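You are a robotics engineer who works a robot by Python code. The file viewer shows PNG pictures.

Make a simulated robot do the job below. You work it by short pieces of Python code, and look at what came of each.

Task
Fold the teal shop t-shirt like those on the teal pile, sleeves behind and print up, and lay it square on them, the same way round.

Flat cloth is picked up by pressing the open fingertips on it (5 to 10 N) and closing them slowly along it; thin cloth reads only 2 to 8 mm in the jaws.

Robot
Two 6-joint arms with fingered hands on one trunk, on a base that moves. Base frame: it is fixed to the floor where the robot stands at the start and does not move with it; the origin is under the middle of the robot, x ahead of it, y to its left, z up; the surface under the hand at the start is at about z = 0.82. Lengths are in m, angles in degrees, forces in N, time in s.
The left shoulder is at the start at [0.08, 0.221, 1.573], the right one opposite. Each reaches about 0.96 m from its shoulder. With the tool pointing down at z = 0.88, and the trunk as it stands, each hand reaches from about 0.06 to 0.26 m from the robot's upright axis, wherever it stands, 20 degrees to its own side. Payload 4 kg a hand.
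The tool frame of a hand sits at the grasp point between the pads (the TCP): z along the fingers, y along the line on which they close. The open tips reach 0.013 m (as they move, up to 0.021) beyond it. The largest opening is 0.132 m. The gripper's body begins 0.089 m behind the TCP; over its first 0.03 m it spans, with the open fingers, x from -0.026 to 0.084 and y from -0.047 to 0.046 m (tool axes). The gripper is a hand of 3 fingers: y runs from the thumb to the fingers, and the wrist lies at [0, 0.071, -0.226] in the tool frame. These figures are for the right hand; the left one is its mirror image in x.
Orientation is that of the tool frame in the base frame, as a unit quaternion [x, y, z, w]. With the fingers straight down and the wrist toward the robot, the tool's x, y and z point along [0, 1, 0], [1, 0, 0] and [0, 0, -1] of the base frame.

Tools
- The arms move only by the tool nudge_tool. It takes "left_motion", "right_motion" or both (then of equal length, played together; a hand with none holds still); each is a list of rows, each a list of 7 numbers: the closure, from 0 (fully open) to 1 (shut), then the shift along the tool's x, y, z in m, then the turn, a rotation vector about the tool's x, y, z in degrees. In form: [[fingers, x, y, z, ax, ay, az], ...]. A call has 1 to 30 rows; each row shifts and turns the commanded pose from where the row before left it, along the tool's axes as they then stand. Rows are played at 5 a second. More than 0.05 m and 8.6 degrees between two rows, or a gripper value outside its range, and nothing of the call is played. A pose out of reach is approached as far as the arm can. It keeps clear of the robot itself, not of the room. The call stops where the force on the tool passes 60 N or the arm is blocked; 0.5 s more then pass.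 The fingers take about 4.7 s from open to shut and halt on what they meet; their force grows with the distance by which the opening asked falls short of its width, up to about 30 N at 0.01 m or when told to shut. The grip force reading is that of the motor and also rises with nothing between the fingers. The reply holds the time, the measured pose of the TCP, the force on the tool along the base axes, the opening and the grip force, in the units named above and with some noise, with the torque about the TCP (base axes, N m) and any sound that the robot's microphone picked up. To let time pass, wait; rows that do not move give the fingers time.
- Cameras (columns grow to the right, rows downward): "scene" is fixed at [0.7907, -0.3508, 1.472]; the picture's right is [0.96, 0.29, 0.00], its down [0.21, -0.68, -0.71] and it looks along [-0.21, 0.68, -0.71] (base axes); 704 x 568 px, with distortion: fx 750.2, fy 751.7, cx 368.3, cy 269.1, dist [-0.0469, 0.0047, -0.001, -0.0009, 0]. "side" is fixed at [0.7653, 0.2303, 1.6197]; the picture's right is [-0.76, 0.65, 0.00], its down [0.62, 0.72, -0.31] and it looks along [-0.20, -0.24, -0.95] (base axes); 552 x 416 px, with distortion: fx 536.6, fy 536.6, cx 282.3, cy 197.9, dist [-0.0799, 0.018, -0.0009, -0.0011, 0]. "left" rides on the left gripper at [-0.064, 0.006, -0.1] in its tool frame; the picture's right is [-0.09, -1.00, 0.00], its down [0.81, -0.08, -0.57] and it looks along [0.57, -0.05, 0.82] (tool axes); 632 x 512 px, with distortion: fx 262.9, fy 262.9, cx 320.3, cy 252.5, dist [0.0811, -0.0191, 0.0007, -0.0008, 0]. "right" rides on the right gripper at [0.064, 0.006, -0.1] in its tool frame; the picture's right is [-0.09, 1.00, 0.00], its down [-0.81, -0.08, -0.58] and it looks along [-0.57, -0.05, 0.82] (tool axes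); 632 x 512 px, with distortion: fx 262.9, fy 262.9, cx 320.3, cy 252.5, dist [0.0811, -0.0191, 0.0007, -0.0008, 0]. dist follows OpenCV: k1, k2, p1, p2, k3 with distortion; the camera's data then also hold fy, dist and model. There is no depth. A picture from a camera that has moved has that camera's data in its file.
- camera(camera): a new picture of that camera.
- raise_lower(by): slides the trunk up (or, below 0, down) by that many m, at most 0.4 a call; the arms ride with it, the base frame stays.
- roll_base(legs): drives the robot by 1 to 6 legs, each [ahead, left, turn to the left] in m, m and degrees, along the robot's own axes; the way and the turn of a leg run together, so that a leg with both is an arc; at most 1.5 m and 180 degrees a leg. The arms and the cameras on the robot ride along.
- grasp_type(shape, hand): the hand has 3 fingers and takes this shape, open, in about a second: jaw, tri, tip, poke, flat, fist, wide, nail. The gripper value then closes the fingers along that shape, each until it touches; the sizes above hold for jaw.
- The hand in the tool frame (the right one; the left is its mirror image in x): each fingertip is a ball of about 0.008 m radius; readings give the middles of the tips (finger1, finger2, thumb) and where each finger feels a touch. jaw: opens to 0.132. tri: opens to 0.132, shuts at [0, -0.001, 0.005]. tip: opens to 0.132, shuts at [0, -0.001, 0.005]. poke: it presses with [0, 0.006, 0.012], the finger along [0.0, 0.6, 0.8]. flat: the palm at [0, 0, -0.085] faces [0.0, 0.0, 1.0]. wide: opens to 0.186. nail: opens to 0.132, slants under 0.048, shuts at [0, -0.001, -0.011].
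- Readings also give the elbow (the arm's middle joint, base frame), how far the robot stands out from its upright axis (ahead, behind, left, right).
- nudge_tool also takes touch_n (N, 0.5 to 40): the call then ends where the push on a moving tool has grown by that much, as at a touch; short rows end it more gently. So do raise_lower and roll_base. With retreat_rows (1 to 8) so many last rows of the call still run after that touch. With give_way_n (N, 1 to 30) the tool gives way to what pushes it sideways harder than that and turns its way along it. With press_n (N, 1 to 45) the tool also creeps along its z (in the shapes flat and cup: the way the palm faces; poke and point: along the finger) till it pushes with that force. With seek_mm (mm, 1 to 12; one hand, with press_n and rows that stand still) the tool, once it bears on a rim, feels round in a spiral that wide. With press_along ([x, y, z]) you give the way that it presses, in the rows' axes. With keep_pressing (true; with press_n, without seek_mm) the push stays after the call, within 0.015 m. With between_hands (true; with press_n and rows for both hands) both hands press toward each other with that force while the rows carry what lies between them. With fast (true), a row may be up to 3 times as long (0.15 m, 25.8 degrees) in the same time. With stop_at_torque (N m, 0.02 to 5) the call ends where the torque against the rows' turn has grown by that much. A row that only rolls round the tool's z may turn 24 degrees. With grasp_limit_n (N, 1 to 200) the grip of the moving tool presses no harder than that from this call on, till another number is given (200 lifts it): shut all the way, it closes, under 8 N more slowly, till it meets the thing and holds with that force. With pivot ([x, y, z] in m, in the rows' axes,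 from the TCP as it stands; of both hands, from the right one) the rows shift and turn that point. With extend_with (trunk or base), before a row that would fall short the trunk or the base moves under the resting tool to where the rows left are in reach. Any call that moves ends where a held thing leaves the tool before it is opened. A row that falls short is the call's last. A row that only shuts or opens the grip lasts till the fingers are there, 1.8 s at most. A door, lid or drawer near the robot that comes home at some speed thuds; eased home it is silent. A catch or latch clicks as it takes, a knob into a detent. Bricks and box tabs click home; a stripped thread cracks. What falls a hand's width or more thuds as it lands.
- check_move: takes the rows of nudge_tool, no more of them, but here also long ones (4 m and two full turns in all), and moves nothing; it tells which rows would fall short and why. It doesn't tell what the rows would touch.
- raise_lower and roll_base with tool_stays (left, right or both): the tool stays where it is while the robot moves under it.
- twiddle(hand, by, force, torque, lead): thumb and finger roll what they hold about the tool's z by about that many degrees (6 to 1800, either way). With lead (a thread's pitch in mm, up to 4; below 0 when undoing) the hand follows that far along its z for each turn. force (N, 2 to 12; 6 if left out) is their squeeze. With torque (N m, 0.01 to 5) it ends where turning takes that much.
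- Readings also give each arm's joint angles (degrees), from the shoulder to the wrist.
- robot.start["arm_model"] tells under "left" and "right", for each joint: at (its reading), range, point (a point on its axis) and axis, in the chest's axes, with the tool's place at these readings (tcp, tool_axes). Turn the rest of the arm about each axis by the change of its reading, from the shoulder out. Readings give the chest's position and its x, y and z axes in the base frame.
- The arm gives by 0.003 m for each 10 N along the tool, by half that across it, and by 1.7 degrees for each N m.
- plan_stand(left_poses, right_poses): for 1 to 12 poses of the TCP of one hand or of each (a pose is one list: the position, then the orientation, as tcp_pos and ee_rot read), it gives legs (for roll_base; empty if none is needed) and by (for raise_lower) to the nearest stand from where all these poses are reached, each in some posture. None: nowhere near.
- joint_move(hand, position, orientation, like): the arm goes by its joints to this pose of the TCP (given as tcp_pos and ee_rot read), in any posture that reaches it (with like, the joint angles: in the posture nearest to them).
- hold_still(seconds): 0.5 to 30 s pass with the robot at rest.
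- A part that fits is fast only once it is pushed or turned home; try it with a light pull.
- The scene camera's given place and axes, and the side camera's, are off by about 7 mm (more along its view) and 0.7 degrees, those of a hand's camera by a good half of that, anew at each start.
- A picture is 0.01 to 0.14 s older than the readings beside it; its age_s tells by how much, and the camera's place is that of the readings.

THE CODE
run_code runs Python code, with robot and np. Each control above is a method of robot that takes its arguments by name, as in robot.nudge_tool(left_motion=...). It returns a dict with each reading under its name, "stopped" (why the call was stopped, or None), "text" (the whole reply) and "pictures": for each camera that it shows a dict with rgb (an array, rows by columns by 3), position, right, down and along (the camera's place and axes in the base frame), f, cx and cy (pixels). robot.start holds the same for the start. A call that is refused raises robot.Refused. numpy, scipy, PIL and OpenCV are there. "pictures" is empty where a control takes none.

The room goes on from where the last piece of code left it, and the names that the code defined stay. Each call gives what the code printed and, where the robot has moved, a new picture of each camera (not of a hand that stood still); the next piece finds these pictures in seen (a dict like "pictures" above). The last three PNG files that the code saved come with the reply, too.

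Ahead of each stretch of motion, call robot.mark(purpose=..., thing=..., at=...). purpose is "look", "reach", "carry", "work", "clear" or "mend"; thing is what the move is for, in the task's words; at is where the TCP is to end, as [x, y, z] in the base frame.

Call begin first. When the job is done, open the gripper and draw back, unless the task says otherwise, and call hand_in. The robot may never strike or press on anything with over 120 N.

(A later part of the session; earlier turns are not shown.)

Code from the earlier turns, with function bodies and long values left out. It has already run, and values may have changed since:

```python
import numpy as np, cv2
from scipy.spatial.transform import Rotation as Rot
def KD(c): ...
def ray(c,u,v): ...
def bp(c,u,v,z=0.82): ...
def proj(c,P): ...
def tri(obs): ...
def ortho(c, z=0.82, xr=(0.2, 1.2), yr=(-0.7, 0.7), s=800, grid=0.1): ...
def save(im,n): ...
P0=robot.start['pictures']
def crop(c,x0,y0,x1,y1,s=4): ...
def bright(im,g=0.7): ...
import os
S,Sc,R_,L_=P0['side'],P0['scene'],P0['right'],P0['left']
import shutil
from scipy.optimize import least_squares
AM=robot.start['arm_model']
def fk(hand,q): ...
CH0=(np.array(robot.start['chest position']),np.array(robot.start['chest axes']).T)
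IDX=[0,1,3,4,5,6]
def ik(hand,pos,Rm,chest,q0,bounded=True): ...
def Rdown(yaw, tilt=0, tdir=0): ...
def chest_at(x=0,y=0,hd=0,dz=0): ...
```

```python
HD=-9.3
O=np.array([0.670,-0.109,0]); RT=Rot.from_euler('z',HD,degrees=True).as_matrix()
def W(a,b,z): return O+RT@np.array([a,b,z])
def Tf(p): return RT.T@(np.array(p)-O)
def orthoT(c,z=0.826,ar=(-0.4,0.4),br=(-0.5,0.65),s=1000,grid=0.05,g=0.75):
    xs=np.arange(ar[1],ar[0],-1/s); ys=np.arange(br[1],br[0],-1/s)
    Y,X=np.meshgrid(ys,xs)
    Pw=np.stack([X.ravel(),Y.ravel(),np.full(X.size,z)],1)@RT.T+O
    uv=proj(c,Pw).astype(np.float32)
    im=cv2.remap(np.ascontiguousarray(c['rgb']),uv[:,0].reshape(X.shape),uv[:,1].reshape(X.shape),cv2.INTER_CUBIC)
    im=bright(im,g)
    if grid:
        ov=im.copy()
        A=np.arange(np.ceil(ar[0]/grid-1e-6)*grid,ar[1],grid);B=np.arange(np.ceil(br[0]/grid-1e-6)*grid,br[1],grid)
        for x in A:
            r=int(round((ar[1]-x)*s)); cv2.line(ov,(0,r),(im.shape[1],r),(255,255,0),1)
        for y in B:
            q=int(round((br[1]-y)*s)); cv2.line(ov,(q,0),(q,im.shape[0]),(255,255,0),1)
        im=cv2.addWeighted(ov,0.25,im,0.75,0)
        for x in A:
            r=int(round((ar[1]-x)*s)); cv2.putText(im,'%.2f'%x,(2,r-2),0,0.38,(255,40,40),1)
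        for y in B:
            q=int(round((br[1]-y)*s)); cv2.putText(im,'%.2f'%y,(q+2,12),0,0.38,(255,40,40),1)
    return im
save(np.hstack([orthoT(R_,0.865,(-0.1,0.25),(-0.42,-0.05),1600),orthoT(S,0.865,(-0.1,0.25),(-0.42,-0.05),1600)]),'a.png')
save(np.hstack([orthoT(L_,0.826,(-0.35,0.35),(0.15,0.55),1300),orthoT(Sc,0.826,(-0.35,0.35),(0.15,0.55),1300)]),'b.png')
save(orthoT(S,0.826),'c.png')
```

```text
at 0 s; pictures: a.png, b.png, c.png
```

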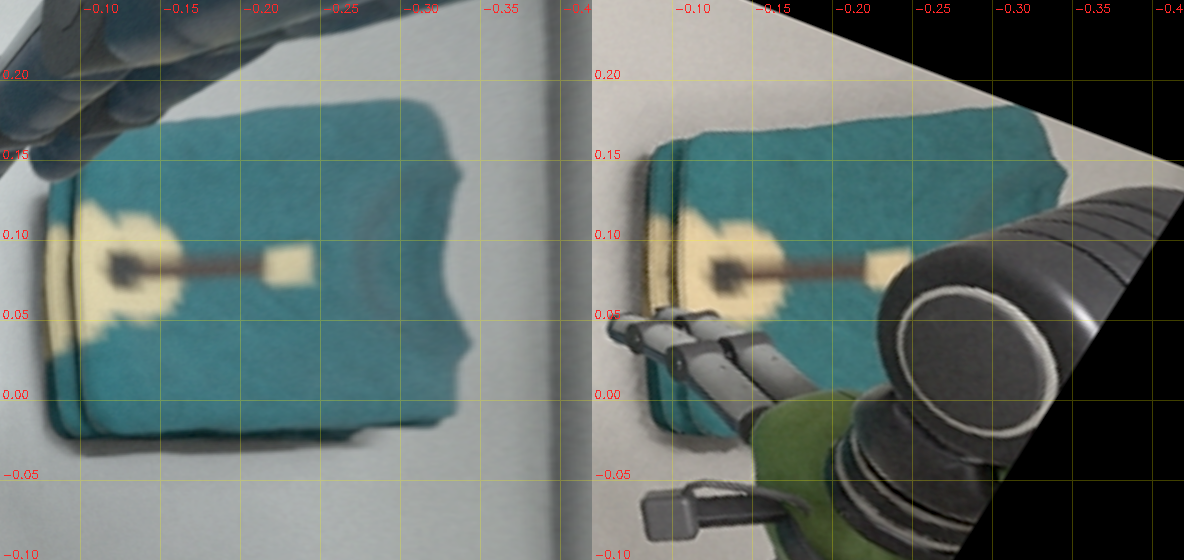

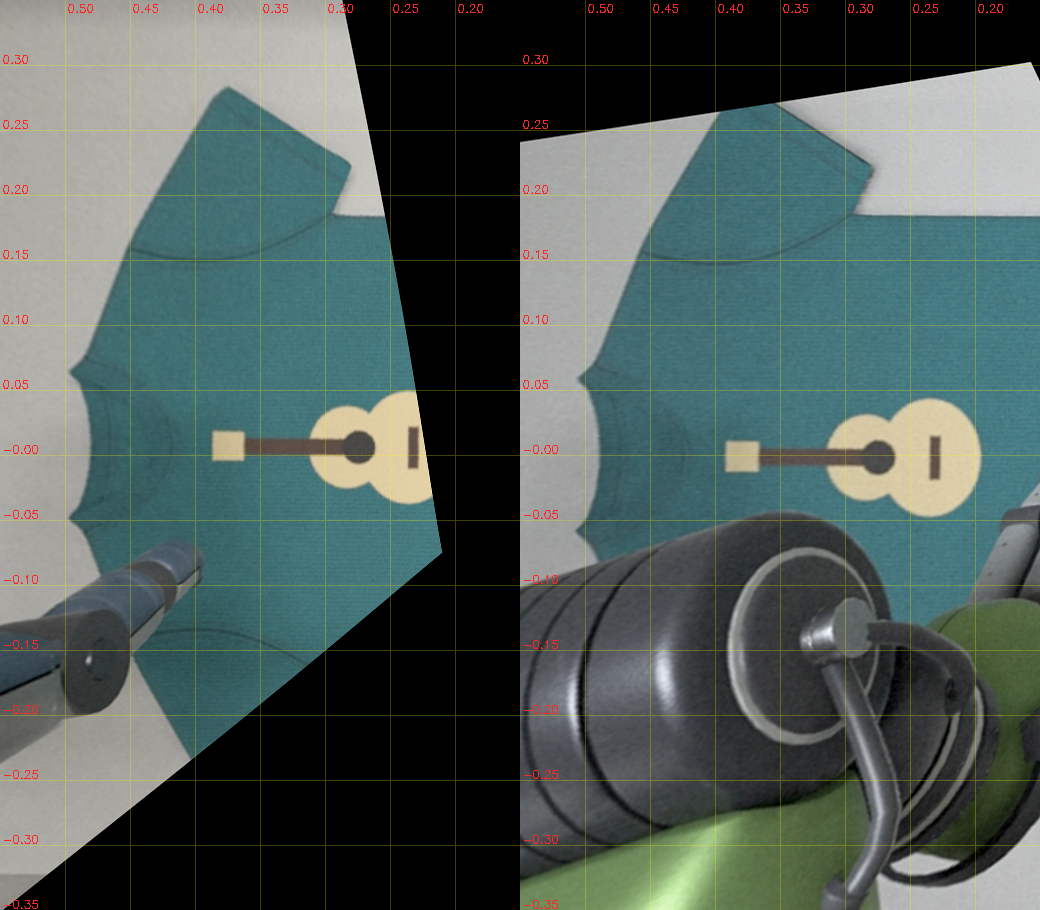

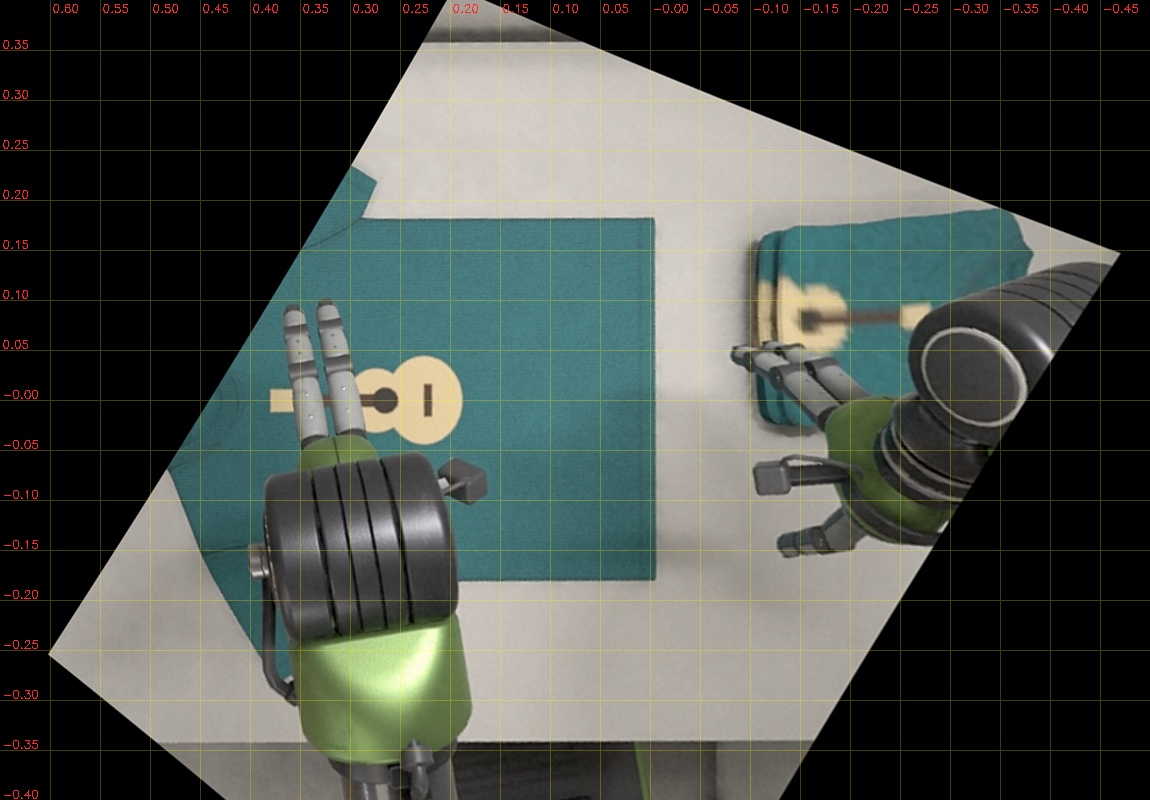

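```python
print('furniture leg',Tf(bp(Sc,140,95,0)),Tf(bp(Sc,210,57,0)), 'base edge',bp(Sc,0,406,0.2),bp(Sc,25,412,0.2))
def RdT(yaw,tilt=0,tdir=0): return RT@Rdown(yaw,tilt,tdir)
def chestT(a,b,hd=0,dz=0):
    p=W(a,b,0); return chest_at(p[0],p[1],HD+hd,dz)
def ikbest(hand,pos,Rm,ch,seeds=None):
    best=None
    for s7 in (seeds or [-150,-80,0,80,150]):
        q,e=ik(hand,pos,Rm,ch,[0,40,0,50,0,-70,s7])
        if best is None or e<best[1]-1e-3: best=(q,e)
        if e<0.5: break
    return best
for dz in [-0.25,-0.3,-0.35]:
    ch=chestT(-0.66,0.235,0,dz)
    print('dz',dz)
    for nm,a,z,t in [('pinch',0.10,0.83,0),('hang',0.15,1.24,15),('mid',-0.03,1.04,25),('down',-0.22,0.845,35),('tip',0.15,0.83,0)]:
        for h,b,yaw in [('left',0.445,168),('right',0.02,-168)]:
            q,e=ikbest(h,W(a,b,z),RdT(yaw,t),ch)
            el=fk(h,q)[2][3]; el=Tf(ch[0]+ch[1]@el)
            print('  ',nm,h,np.round(q),round(e,1),'elbow',el)
```

```text
furniture leg [-1.6332  1.5345  0.    ] [-1.5608  1.8724  0.    ] base edge [-0.1863  0.2663  0.2   ] [-0.128   0.2694  0.2   ]
dz -0.25
   pinch left [  0.  39.   0.  57.   9. -57. 165.] 0.0 elbow [-0.3131  0.4576  1.0565]
   pinch right [  1.  39.   0.  57.  10. -57. 165.] 0.0 elbow [-0.3132  0.0103  1.0564]
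   hang left [  0.  65.   0.  75.   8. -86. 170.] 0.0 elbow [-0.2231  0.4582  1.2016]
   hang right [  1.  65.   0.  75.   8. -86. 170.] 0.0 elbow [-0.2231  0.0089  1.2014]
   mid left [  1.  17.   0. 124.   8. -76. 168.] 0.0 elbow [-0.4342  0.4573  0.9751]
   mid right [  1.  17.   0. 124.   9. -76. 168.] 0.0 elbow [-0.4343  0.0108  0.975 ]
   down left [  1. -33.   0. 130.  22. -24. 150.] 0.0 elbow [-0.75    0.4519  0.9863]
   down right [  3. -33.   0. 130.  26. -25. 147.] 0.0 elbow [-0.7496  0.0227  0.9861]
   tip left [  0.  54.   0.  29.  11. -45. 162.] 0.0 elbow [-0.2544  0.4578  1.1328]
   tip right [  1.  54.   0.  29.  12. -45. 162.] 0.0 elbow [-0.2544  0.0098  1.1327]
dz -0.3
   pinch left [  0.  40.   0.  64.   9. -65. 167.] 0.0 elbow [-0.31    0.4576  1.0096]
   pinch right [  1.  40.   0.  64.   9. -65. 166.] 0.0 elbow [-0.3101  0.0102  1.0095]
   hang left [  0.  72.   0.  71.   8. -88. 170.] 0.0 elbow [-0.2121  0.4582  1.1907]
   hang right [  1.  72.   0.  71.   8. -89. 170.] 0.0 elbow [-0.2121  0.0088  1.1906]
   mid left [  1.  23.   0. 126.   8. -84. 170.] 0.0 elbow [-0.3978  0.4577  0.9427]
   mid right [  1.  23.   0. 126.   9. -85. 169.] 0.0 elbow [-0.3979  0.01    0.9426]
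   down left [  1. -32.   0. 138.  17. -33. 156.] 0.0 elbow [-0.7454  0.452   0.934 ]
   down right [  3. -32.   0. 138.  19. -33. 153.] 0.0 elbow [-0.745   0.0225  0.9339]
   tip left [  0.  51.   0.  43.  10. -55. 165.] 0.0 elbow [-0.2629  0.4577  1.0689]
   tip right [  1.  51.   0.  43.  10. -55. 164.] 0.0 elbow [-0.2629  0.0099  1.0688]
dz -0.35
   pinch left [  0.  42.   0.  69.   8. -72. 168.] 0.0 elbow [-0.3018  0.4576  0.9683]
   pinch right [  1.  42.   0.  69.   9. -72. 167.] 0.0 elbow [-0.3019  0.0101  0.9682]
   hang left [  0.  78.   0.  66.   8. -90. 171.] 0.0 elbow [-0.205   0.4583  1.1842]
   hang right [  1.  78.   0.  66.   8. -90. 170.] 0.0 elbow [-0.205   0.0087  1.184 ]
   mid left [  1.  30.   0. 126.   8. -92. 171.] 0.0 elbow [-0.3594  0.458   0.917 ]
   mid right [  1.  30.   0. 126.   9. -92. 171.] 0.0 elbow [-0.3595  0.0092  0.917 ]
   down left [  1. -29.   0. 145.  13. -42. 160.] 0.0 elbow [-0.7309  0.4524  0.8773]
   down right [  3. -29.   0. 145.  16. -42. 158.] 0.0 elbow [-0.7306  0.0218  0.8772]
   tip left [  0.  52.   0.  50.   9. -63. 166.] 0.0 elbow [-0.2614  0.4577  1.0212]
   tip right [  1.  52.   0.  50.   9. -63. 166.] 0.0 elbow [-0.2614  0.0099  1.0211]
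at 0 s; pictures: none, as the robot has not moved
```

```python
from scipy.spatial.transform import Slerp
ST={'last':robot.start}
def upd(r):
    ST['last']=r; return r
def pose(h,r=None):
    r=r or ST['last']; return np.array(r[h+'_tcp_pos']),Rot.from_quat(r[h+'_ee_rot']).as_matrix()
def chest_now():
    r=ST['last']; return (np.array(r['chest position']),np.array(r['chest axes']).T)
def torows(start,poses,grips):
    p,R=start; rows=[]
    if np.isscalar(grips): grips=[grips]*len(poses)
    for (p1,R1),g in zip(poses,grips):
        d=R.T@(np.array(p1)-p); rv=Rot.from_matrix(R.T@R1).as_rotvec(degrees=True)
        rows.append([float(g)]+[float(x) for x in d]+[float(x) for x in rv]); p,R=np.array(p1),R1
    return rows
def rowmax(rows):
    a=np.array(rows); return np.linalg.norm(a[:,1:4],axis=1).max().round(4),np.linalg.norm(a[:,4:],axis=1).max().round(2)
def ikpath(h,poses,ch=None,q0=None,verbose=True):
    ch=ch or chest_now(); q=np.array(q0 if q0 is not None else ST['last'][h+'_joint angles']); out=[];es=[]
    for p,R in poses:
        q,e=ik(h,p,R,ch,q); out.append(q);es.append(e)
    out=np.array(out)
    if verbose: print(h,'err max %.1f'%max(es),'at',int(np.argmax(es)),'qmin',out.min(0).round(),'qmax',out.max(0).round(),'dqmax',np.abs(np.diff(out,axis=0)).max(0).round() if len(out)>1 else '')
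    return out,np.array(es)
def show(r):
    print('t',r['time'],'stopped',r['stopped'])
    for h in ['left','right']:
        p,R=pose(h,r); Rt=RT.T@R
        print(' ',h,'T',Tf(p),'z-axis',Rt[:,2].round(2),'yaw %.1f'%np.degrees(np.arctan2(Rt[1,1],Rt[0,1])),'F',r[h+'_contact_force'],'w',r[h+'_width'],'g',r[h+'_grip_force'],'q',r[h+'_joint angles'])
        print('     tips',r[h+'_fingertips'])
    b=r['robot x, y, heading']; print('  base',Tf([b[0],b[1],0])[:2],b[2]-HD,'chest z',r['chest position'][2])
def ease(n,k=0.25):
    # trapezoid speed profile, n steps, returns s in (0,1]
    t=(np.arange(n)+0.5)/n; v=np.minimum(1,np.minimum(t,1-t)/k+0.15); s=np.cumsum(v); return s/s[-1]
def leg_to(a,b,hd=0):
    x,y,h=ST['last']['robot x, y, heading']; d=W(a,b,0)[:2]-[x,y]; th=np.radians(HD+hd-h)
    ang=-(np.radians(h)+th/2); c,s=np.cos(ang),np.sin(ang)
    v=np.array([c*d[0]-s*d[1],s*d[0]+c*d[1]])/np.sinc(th/2/np.pi)
    return [float(v[0]),float(v[1]),float(np.degrees(th))]
leg=leg_to(-0.672,0.232); print(leg)
robot.mark(purpose='reach',thing='teal t-shirt (far fold line, shoulder and hem)',at=[float(x) for x in W(0.10,0.445,0.835)])
r=upd(robot.roll_base(legs=[leg])); show(r); print(r['text'])
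```

```text
[0.02605398033274872, 0.23197541663623933, -9.3]
t 2.4 stopped None
  left T [0.0556 0.4578 1.0411] z-axis [ 0.48 -0.   -0.88] yaw 0.2 F [0.0, 0.1, -0.2] w 0.132 g 0.0 q [0.0, 36.7, 0.0, 56.6, 0.0, -104.6, 0.0]
     tips [[-0.012, 0.0729, 0.0043], [0.0118, 0.0739, 0.005], [0.0, -0.0745, 0.0045]]
  right T [-0.031   0.1244  1.0179] z-axis [-0. -0. -1.] yaw 0.2 F [-0.3, 0.3, 0.2] w 0.132 g 0.0 q [-9.8, 50.6, 0.0, 25.8, 6.9, -115.7, 10.5]
     tips [[0.0112, 0.0738, 0.0053], [-0.0124, 0.0733, 0.0045], [0.0002, -0.0757, 0.0032]]
  base [-0.6715  0.2319] 0.10000000000000142 chest z 1.5724
time: 2.4
left_tcp_pos: [0.7989, 0.3338, 1.0411]
left_ee_rot: [0.738, 0.628, 0.158, 0.189]
left_contact_force: [0.0, 0.1, -0.2]
left_wrist_torque: [-0.01, -0.01, 0.0]
left_width: 0.132
left_grip_force: 0.0
left_shape: jaw
left_fingertips: [[-0.012, 0.0729, 0.0043], [0.0118, 0.0739, 0.005], [0.0, -0.0745, 0.0045]]
left_joint angles: [0.0, 36.7, 0.0, 56.6, 0.0, -104.6, 0.0]
left_elbow: [0.41, 0.395, 1.294]
right_tcp_pos: [0.6595, 0.0188, 1.0179]
right_ee_rot: [0.761, 0.649, -0.002, -0.001]
right_contact_force: [-0.3, 0.3, 0.2]
right_wrist_torque: [-0.06, -0.07, -0.01]
right_width: 0.132
right_grip_force: 0.0
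right_shape: jaw
right_fingertips: [[0.0112, 0.0738, 0.0053], [-0.0124, 0.0733, 0.0045], [0.0002, -0.0757, 0.0032]]
right_joint angles: [-9.8, 50.6, 0.0, 25.8, 6.9, -115.7, 10.5]
right_elbow: [0.402, 0.003, 1.364]
trunk travel left (down, up): [-0.825, 0.015]
robot x, y, heading: [0.0448, 0.2284, -9.2]
stands out: [0.81, 0.29, 0.3, 0.3]
chest position: [0.0508, 0.2328, 1.5724]
chest axes: [[0.9871, -0.1599, -0.0039], [0.1599, 0.9871, -0.0018], [0.0042, 0.0012, 1.0]]
at 2 s; pictures: scene, right, left, side
```

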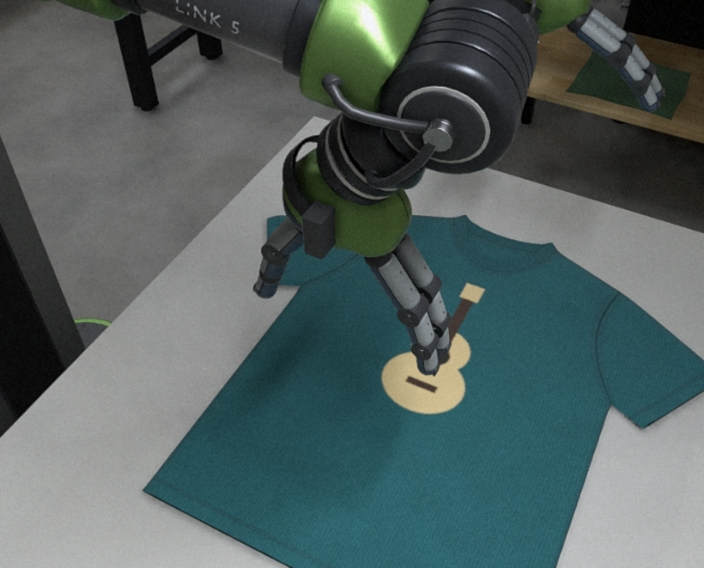

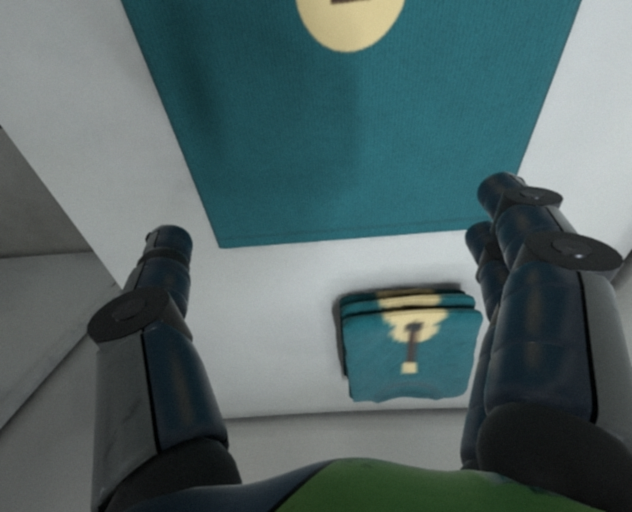

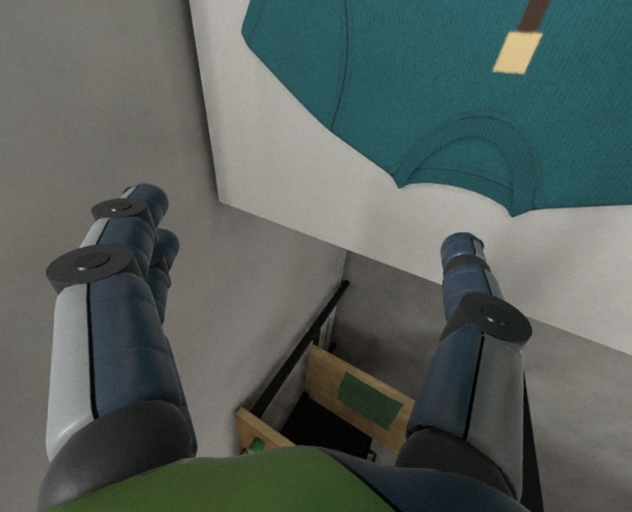

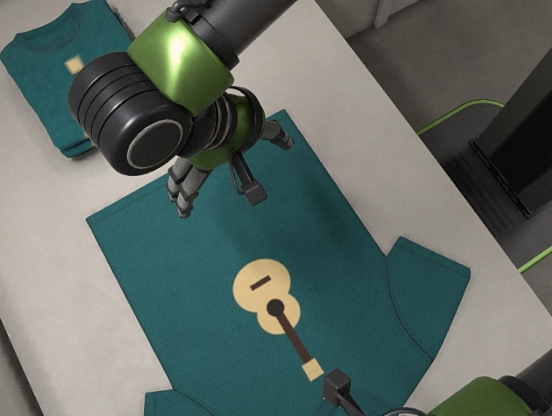

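```python
P1=seen
DZ=-0.27
def approach_turn(h,tgt,yaw1,n=24,tiltmid=12):
    p0,R0=pose(h); Rt=RT.T@R0
    t0=np.degrees(np.arcsin(Rt[0,2]))
    s=ease(n,0.12); out=[]
    for k in s:
        kp=k*k*(3-2*k)
        tilt=t0*(1-k)+tiltmid*np.sin(np.pi*k)*(1-t0/29)
        out.append((p0+(tgt-p0)*kp,RdT(yaw1*k,tilt,0)))
    return out
GL=np.array([0.100,0.446]); GR=np.array([0.100,0.021])
pl=approach_turn('left',W(*GL,0.89-DZ),165); pr=approach_turn('right',W(*GR,0.89-DZ),-165)
ql,_=ikpath('left',pl); qr,_=ikpath('right',pr)
print(qr[::2].round())
gs=np.minimum(0.62,np.linspace(0.03,0.7,24))
rl=torows(pose('left'),pl,gs); rr=torows(pose('right'),pr,gs)
print(rowmax(rl),rowmax(rr))
c=robot.check_move(left_motion=rl,right_motion=rr); print(c['text'])
```

```text
left err max 0.0 at 23 qmin [   0.   38.    0.   49.    1. -104.    2.] qmax [  6.  43.   0.  64.  41. -68. 164.] dqmax [1. 1. 0. 2. 5. 3. 9.]
right err max 1.7 at 2 qmin [  -9.   35.    0.   21.    8. -115.   12.] qmax [  4.  53.   0.  68.  40. -68. 163.] dqmax [1. 4. 0. 8. 5. 3. 9.]
[[  -9.   53.    0.   21.    8. -113.   12.]
 [  -8.   46.    0.   35.   16. -115.   25.]
 [  -6.   40.    0.   48.   24. -114.   40.]
 [  -4.   37.    0.   55.   30. -110.   53.]
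 [  -2.   35.    0.   61.   35. -104.   65.]
 [   0.   35.    0.   64.   39.  -98.   76.]
 [   2.   35.    0.   67.   40.  -91.   88.]
 [   3.   36.    0.   68.   40.  -84.  101.]
 [   4.   38.    0.   68.   37.  -78.  115.]
 [   3.   39.    0.   67.   31.  -73.  130.]
 [   3.   41.    0.   65.   22.  -69.  146.]
 [   2.   43.    0.   63.   13.  -68.  160.]]
(np.float64(0.0087), np.float64(7.62)) (np.float64(0.0149), np.float64(7.69))
right hand would fall short: row 4 (row 4: joint 5 at its end (1 is at the shoulder); short by 0.006 m and 8.0 degrees; another posture of the arm reaches the last pose; with extend_with the robot looks for a place from which the rows are in reach)
left fingertips at the last pose, as now bent (base frame): [[0.776, 0.354, 1.157], [0.766, 0.332, 1.157], [0.907, 0.282, 1.158]]
right fingertips at the last pose, as now bent (base frame): [[0.695, -0.126, 1.157], [0.693, -0.102, 1.157], [0.843, -0.099, 1.158]]
at 2 s; pictures: scene, side
```

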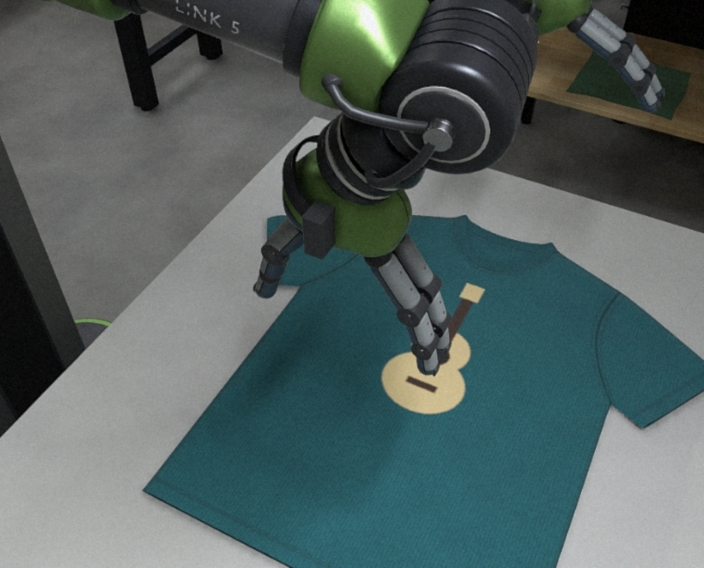

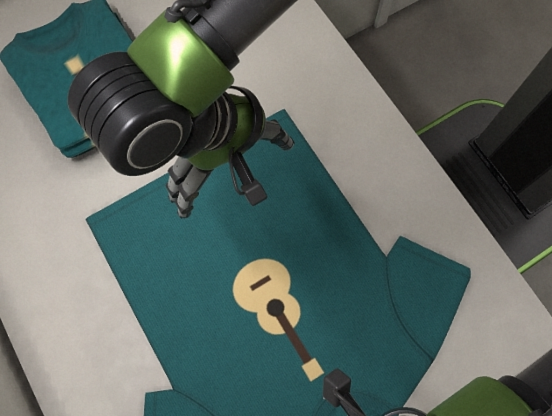

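```python
def approach_turn2(h,tgt,yaw1,n=24,tiltmid=18):
    p0,R0=pose(h); s=ease(n,0.12); out=[]
    for k in s:
        kp=k*k*(3-2*k)
        tilt=tiltmid*np.sin(np.pi*k**0.62)
        out.append((p0+(tgt-p0)*kp,RdT(yaw1*k,tilt,0)))
    return out
pr=approach_turn2('right',W(*GR,0.89-DZ),-165)
qr,_=ikpath('right',pr); print(qr[:8].round())
rr=torows(pose('right'),pr,gs); print(rowmax(rr))
c=robot.check_move(left_motion=rl,right_motion=rr); print(c['text']); print({k:v for k,v in c.items() if k not in('pictures','text')})
```

```text
right err max 7.5 at 1 qmin [ -10.   30.    0.   32.    8. -115.   13.] qmax [  4.  47.   0.  70.  41. -68. 163.] dqmax [ 1.  6.  0. 12.  5.  3.  9.]
[[ -10.   47.    0.   32.    8. -115.   13.]
 [  -9.   42.    0.   43.   11. -115.   19.]
 [  -9.   36.    0.   55.   15. -115.   26.]
 [  -7.   33.    0.   60.   19. -113.   33.]
 [  -6.   32.    0.   63.   22. -111.   39.]
 [  -5.   31.    0.   66.   26. -109.   45.]
 [  -4.   30.    0.   67.   29. -106.   51.]
 [  -3.   30.    0.   68.   32. -104.   57.]]
(np.float64(0.0149), np.float64(8.37))
right hand would fall short: row 1, 2, 3, 21 (row 1: joint 5 at its end (1 is at the shoulder); short by 0.001 m and 4.0 degrees; another posture of the arm reaches the last pose; with extend_with the robot looks for a place from which the rows are in reach)
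left fingertips at the last pose, as now bent (base frame): [[0.776, 0.354, 1.157], [0.766, 0.332, 1.157], [0.907, 0.282, 1.158]]
right fingertips at the last pose, as now bent (base frame): [[0.696, -0.125, 1.157], [0.693, -0.101, 1.157], [0.843, -0.099, 1.158]]
{'stopped': None, 'right hand would fall short': 'row 1, 2, 3, 21 (row 1: joint 5 at its end (1 is at the shoulder); short by 0.001 m and 4.0 degrees; another posture of the arm reaches the last pose; with extend_with the robot looks for a place from which the rows are in reach)', 'left fingertips at the last pose, as now bent (base frame)': [[0.776, 0.354, 1.157], [0.766, 0.332, 1.157], [0.907, 0.282, 1.158]], 'right fingertips at the last pose, as now bent (base frame)': [[0.696, -0.125, 1.157], [0.693, -0.101, 1.157], [0.843, -0.099, 1.158]]}
at 2 s; pictures: scene, side
```

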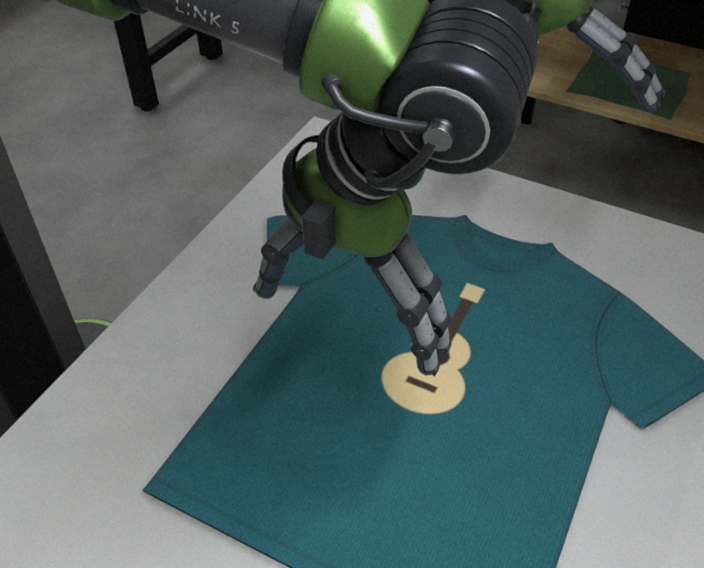

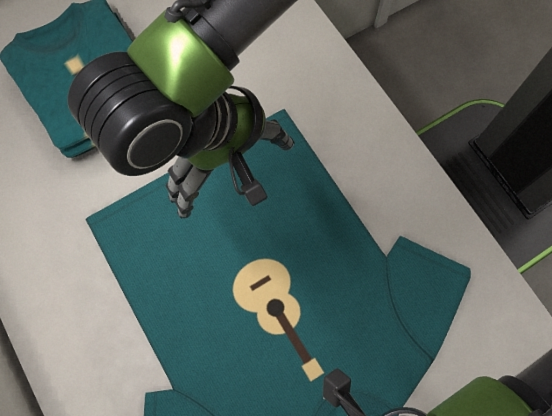

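```python
def fkW(h,q,ch=None):
    ch=ch or chest_now(); p,R,_=fk(h,q); return ch[0]+ch[1]@p, ch[1]@R
def jpath(h,tgt,qseed,n,k=0.12,lift=0.0):
    ch=chest_now(); p0,R0=pose(h)
    q0,_=ik(h,p0,R0,ch,ST['last'][h+'_joint angles'],bounded=False)
    q1,e=ik(h,tgt[0],tgt[1],ch,qseed); assert e<1,e
    out=[]
    for s in ease(n,k):
        p,R=fkW(h,q0+(q1-q0)*s,ch); out.append((p+[0,0,lift*np.sin(np.pi*s)],R))
    out[-1]=tgt
    return out
pr=jpath('right',(W(*GR,0.89-DZ),RdT(-165)),qr[-1],24)
print(np.array([Tf(p) for p,R in pr])[::2])
qr2,_=ikpath('right',pr)
rr=torows(pose('right'),pr,gs); print(rowmax(rr))
c=robot.check_move(left_motion=rl,right_motion=rr); print(c['text'])
if 'short' not in c['text'].split('fingertips')[0] or 'would fall short' not in c['text']:
    r=upd(robot.nudge_tool(left_motion=rl,right_motion=rr)); show(r)
```

```text
[[-0.0257  0.1204  1.0184]
 [ 0.0005  0.0994  1.0231]
 [ 0.0258  0.0744  1.033 ]
 [ 0.0443  0.0511  1.0458]
 [ 0.0566  0.0309  1.0599]
 [ 0.0638  0.0149  1.074 ]
 [ 0.0678  0.0041  1.0872]
 [ 0.0705 -0.0014  1.0996]
 [ 0.0738 -0.0016  1.1118]
 [ 0.0794  0.0029  1.1248]
 [ 0.088   0.0109  1.1404]
 [ 0.0978  0.0193  1.1565]]
right err max 0.0 at 23 qmin [ -10.   43.    0.   14.    7. -109.   12.] qmax [  1.  56.   0.  63.  11. -68. 163.] dqmax [1. 1. 0. 2. 0. 2. 7.]
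(np.float64(0.02), np.float64(8.09))
every row is in reach
left fingertips at the last pose, as now bent (base frame): [[0.776, 0.354, 1.157], [0.766, 0.332, 1.157], [0.907, 0.282, 1.158]]
right fingertips at the last pose, as now bent (base frame): [[0.696, -0.126, 1.157], [0.693, -0.102, 1.157], [0.843, -0.099, 1.158]]
t 8.5 stopped None
  left T [0.0981 0.4433 1.1621] z-axis [ 0.  0. -1.] yaw 164.8 F [0.9, 1.4, -0.9] w 0.0495 g 0.0 q [0.5, 42.2, 0.0, 65.9, 10.6, -69.2, 163.8]
     tips [[-0.012, 0.0329, 0.0052], [0.0126, 0.0333, 0.0046], [-0.0001, -0.0333, 0.0043]]
  right T [0.096  0.0185 1.1615] z-axis [ 0.  0. -1.] yaw -164.9 F [0.2, 0.4, 0.1] w 0.0501 g 0.0 q [1.4, 41.6, 0.0, 66.8, 11.4, -69.6, 163.4]
     tips [[0.0122, 0.0321, 0.005], [-0.0121, 0.0332, 0.0054], [0.0002, -0.0333, 0.0035]]
  base [-0.6715  0.2317] 0.10000000000000142 chest z 1.5725
at 8 s; pictures: scene, right, left, side
```

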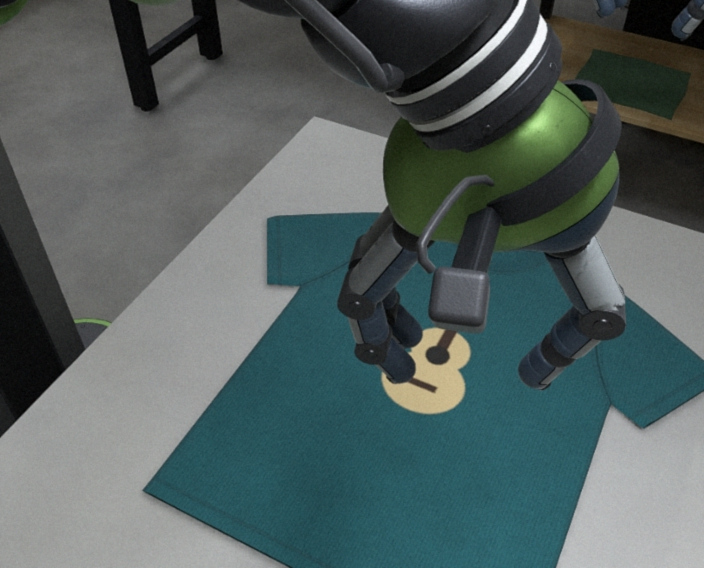

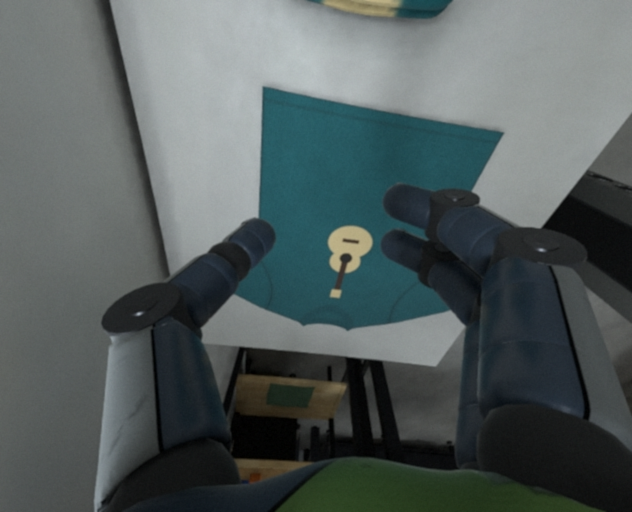

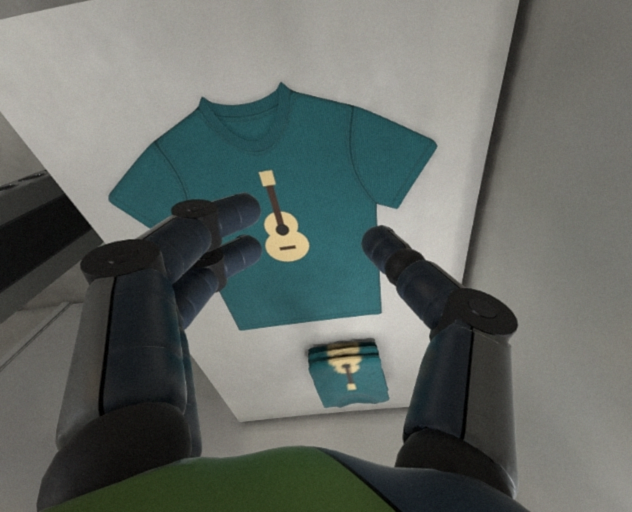

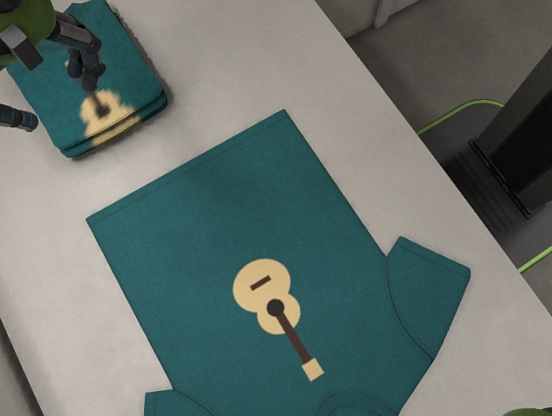

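```python
P2=seen
picks={
('scene',P2['scene']):None} if False else None
OBS=[
 ('scene',P2['scene'],dict(hemN=(143,490),pitF=(609.5,405),cuffLF=(642,429),colF=(551,242),colN=(466,215),cuffLN=(267,284),pitN=(300,286),tabNL=(315,117),head=(473,293))),
 ('scene',P0['scene'],dict(hole=(437.5,355),bridge=(421,384))),
 ('side',P2['side'],dict(hemN=(285.5,109.5),hemF=(86,218),pitF=(172,389),cuffLF=(145,393),cuffLN=(400,236),pitN=(387,257),hole=(276,307.5),bridge=(261,283),head=(313,369))),
 ('right',P0['right'],dict(hemN=(167,116.5),hemF=(524.5,142.5))),
 ('right',P1['right'],dict(hemN=(219,247))),
 ('right',P2['right'],dict(hemN=(503,132),hemF=(263,87),hole=(346,258),bridge=(350.5,240.5),head=(335,293),tabNL=(436,365),colF=(303,325),colN=(349,330))),
 ('left',P0['left'],dict(pitF=(283,52),cuffLF=(256.5,24.5),colF=(331,245),colN=(401,282.5),hole=(452,79),bridge=(483,16),head=(401,185),tabFL=(190,217),tabNL=(568,444))),
 ('left',P1['left'],dict(colF=(399,188),colN=(512,217),head=(517,52),tabFL=(219,202))),
 ('left',P2['left'],dict(hemN=(239,329),hemF=(381,313),pitF=(377,205),cuffLF=(398,208),colF=(281,82),colN=(202,96),hole=(283,229),bridge=(288,248),head=(266.5,178))),
]
def refine(c,name,uv):
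    im=c['rgb'].astype(np.float32)
    if name in('hole','bridge','head'):
        ch=cv2.GaussianBlur(im[...,0],(0,0),0.6); u,v=int(round(uv[0])),int(round(uv[1]))
        R=40; y0,x0=max(0,v-R),max(0,u-R); sub=ch[y0:v+R,x0:u+R]
        thr=(np.percentile(sub,99)+np.percentile(sub,20))/2
        m=(sub>thr) if name=='head' else (sub<thr)
        m=m.astype(np.uint8)
        if name=='hole':
            dt=cv2.distanceTransform(cv2.resize(m,None,fx=4,fy=4,interpolation=cv2.INTER_NEAREST),cv2.DIST_L2,5)
            yy,xx=np.mgrid[:dt.shape[0],:dt.shape[1]]; near=np.hypot(xx/4+x0-uv[0],yy/4+y0-uv[1])<4
            d=dt*near; w=np.maximum(0,d-0.85*d.max()); return ((xx*w).sum()/w.sum()/4-0.375+x0,(yy*w).sum()/w.sum()/4-0.375+y0)
        n,lab,st,ce=cv2.connectedComponentsWithStats(m,connectivity=4); l=lab[v-y0,u-x0]
        return (ce[l][0]+x0,ce[l][1]+y0) if l>0 else uv
    g=im[...,0]
    p=cv2.cornerSubPix(g,np.array([[uv]],np.float32),(4,4),(-1,-1),(3,40,0.01))[0,0]
    return tuple(p) if np.hypot(*(p-uv))<2.5 else uv
tiles=[];OB=[]
for cam,c,d in OBS:
    for n,uv in d.items():
        p=refine(c,n,uv); OB.append((cam,c,n,p))
        t=cv2.getRectSubPix(c['rgb'],(21,21),(float(p[0]),float(p[1]))); t=cv2.resize(bright(t),None,fx=5,fy=5,interpolation=cv2.INTER_CUBIC)
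        cv2.circle(t,(52,52),2,(255,0,0),-1); cv2.putText(t,cam[:2]+' '+n,(2,10),0,0.35,(255,255,0),1); tiles.append(t)
while len(tiles)%10: tiles.append(np.zeros_like(tiles[0]))
save(np.vstack([np.hstack(tiles[i:i+10]) for i in range(0,len(tiles),10)]),'a.png')
names=sorted({o[2] for o in OB}); cams=['scene','side','left','right']
def adj(c,x):
    A=np.stack([c['right'],c['down'],c['along']],1); U,_,V=np.linalg.svd(A); A=U@V
    A2=A@Rot.from_rotvec(x[3:]).as_matrix(); d=dict(c)
    d['position']=np.array(c['position'])+A@x[:3]; d['right'],d['down'],d['along']=A2.T; return d
X0=np.array([np.mean([bp(c,*p,0.826) for cam,c,n,p in OB if n==nm],0) for nm in names])
def res(x):
    cal={k:x[6*i:6*i+6] for i,k in enumerate(cams)}; zc,zt=x[24:26]; X=x[26:].reshape(-1,2); out=[]
    for cam,c,n,p in OB:
        i=names.index(n); P=np.r_[X[i],zt if n.startswith('tab') else zc]
        out+=list((proj(adj(c,cal[cam]),P)[0]-p)/0.7)
    for k in cams:
        f=1 if k in('scene','side') else 0.6
        out+=list(cal[k][:3]/(np.array([.004,.004,.007])*f))+list(cal[k][3:]/(np.radians(0.45)*f))
    out.append((zc-zt-0.002)/0.002)
    return np.array(out)
sol=least_squares(res,np.r_[np.zeros(24),0.826,0.824,X0[:,:2].ravel()],loss='soft_l1')
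x=sol.x; CAL={k:x[6*i:6*i+6] for i,k in enumerate(cams)}
for k in cams: print(k,CAL[k][:3]*1000,np.degrees(CAL[k][3:]))
print('z cloth, table',x[24:26],'rms px',np.sqrt(np.mean(res(x)[:2*len(OB)]**2))*0.7)
LM={n:Tf(np.r_[p,x[24]]) for n,p in zip(names,x[26:].reshape(-1,2))}
for n in names: print(n,LM[n])
def C(pics,k): return adj(pics[k],CAL[k])
save(orthoT(C(P2,'left'),x[24]),'b.png'); save(orthoT(C(P2,'side'),x[24]),'c.png')
```

```text
scene [-1.1307  9.1033 17.0133] [-0.0979  0.1166 -0.6242]
side [0.3054 0.6557 2.3734] [-0.2696  0.0593  0.1104]
left [ 3.1994 -0.8176 -5.6754] [-0.1891  0.5377 -0.09  ]
right [-0.7808  0.5266 -0.2192] [-0.1937  0.1758  0.0085]
z cloth, table [0.8212 0.8181] rms px 0.8606314003612437
bridge [0.0009 0.2263 0.8212]
colF [0.0587 0.4979 0.8212]
colN [-0.0557  0.4979  0.8212]
cuffLF [0.2209 0.2762 0.8212]
cuffLN [-0.2175  0.2754  0.8212]
head [0.001  0.3714 0.8212]
hemF [ 0.1832 -0.0009  0.8212]
hemN [-0.1795 -0.0011  0.8212]
hole [0.0009 0.2688 0.8212]
pitF [0.1847 0.2908 0.8212]
pitN [-0.1819  0.2901  0.8212]
tabFL [0.361  0.6056 0.8212]
tabNL [-0.3411  0.6069  0.8212]
at 8 s; pictures: a.png, b.png, c.png
```

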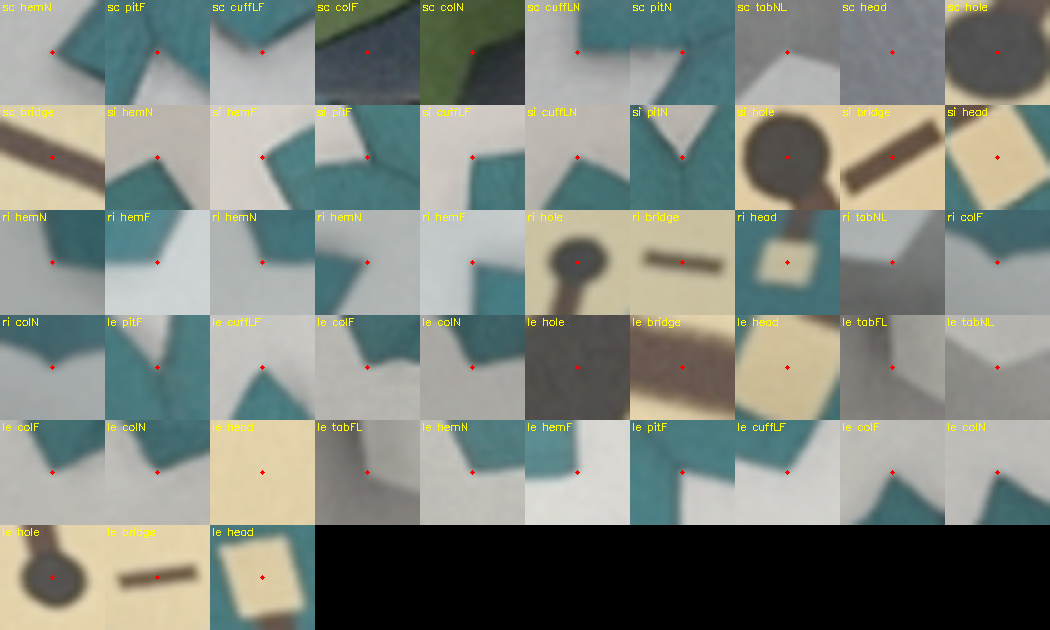

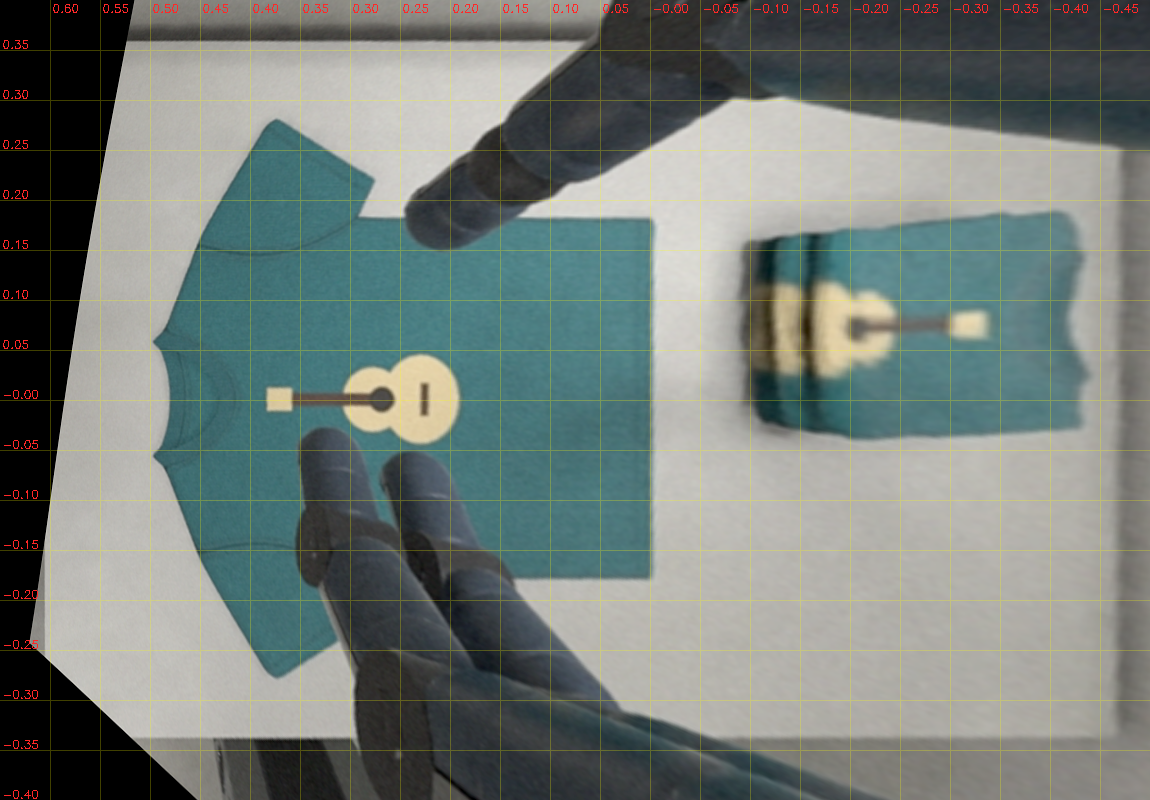

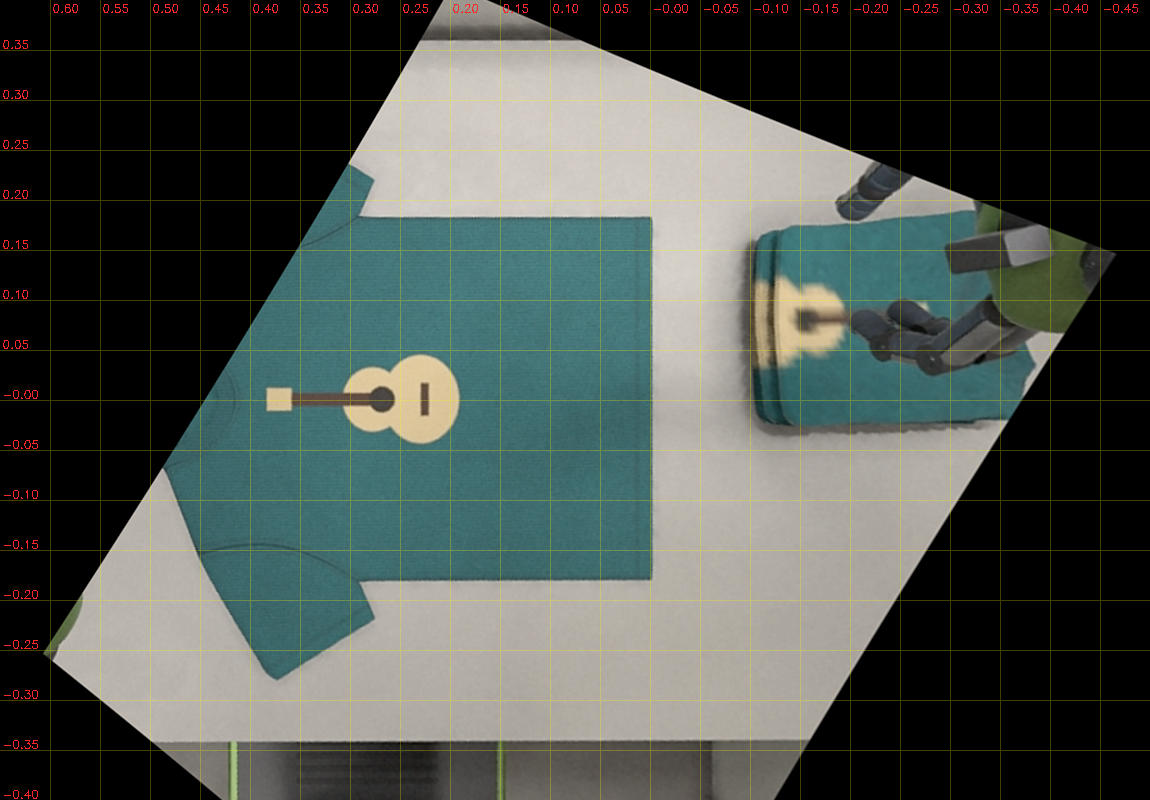

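```python
OB=[(cam,(P0['scene'] if (cam=='scene' and n in('colF','colN','head')) else c),n,(refine(P0['scene'],n,dict(colF=(551,242),colN=(466,215),head=(473,293))[n]) if (cam=='scene' and n in('colF','colN','head')) else p)) for cam,c,n,p in OB]
sol=least_squares(res,sol.x,loss='soft_l1'); x=sol.x; CAL={k:x[6*i:6*i+6] for i,k in enumerate(cams)}
for k in cams: print(k,CAL[k][:3]*1000,np.degrees(CAL[k][3:]))
print('z cloth, table',x[24:26],'rms px',np.sqrt(np.mean(res(x)[:2*len(OB)]**2))*0.7)
r=upd(robot.raise_lower(by=-0.28)); show(r)
```

```text
scene [-1.4949  8.8429 17.1527] [-0.1199  0.1426 -0.6146]
side [0.2035 0.7652 2.4801] [-0.2648  0.0633  0.12  ]
left [ 3.2388 -0.8653 -5.6987] [-0.1932  0.5392 -0.1126]
right [-0.8147  0.5352 -0.188 ] [-0.1866  0.1775  0.0104]
z cloth, table [0.8211 0.8182] rms px 0.2863347623446102
t 12.6 stopped None
  left T [0.098  0.4433 0.883 ] z-axis [ 0.  0. -1.] yaw 164.6 F [0.9, 1.4, -1.2] w 0.0495 g 0.0 q [0.5, 42.5, 0.0, 65.5, 10.6, -69.1, 163.8]
     tips [[-0.012, 0.0329, 0.0052], [0.0126, 0.0333, 0.0046], [-0.0001, -0.0333, 0.0043]]
  right T [0.0955 0.0186 0.8827] z-axis [ 0.  0. -1.] yaw -164.9 F [-0.3, 0.4, 0.4] w 0.0501 g 0.0 q [1.4, 41.8, 0.0, 66.6, 11.4, -69.6, 163.4]
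     tips [[0.0122, 0.0321, 0.005], [-0.0121, 0.0332, 0.0054], [0.0002, -0.0333, 0.0035]]
  base [-0.6715  0.2317] 0.10000000000000142 chest z 1.2928
at 13 s; pictures: scene, right, left, side
```

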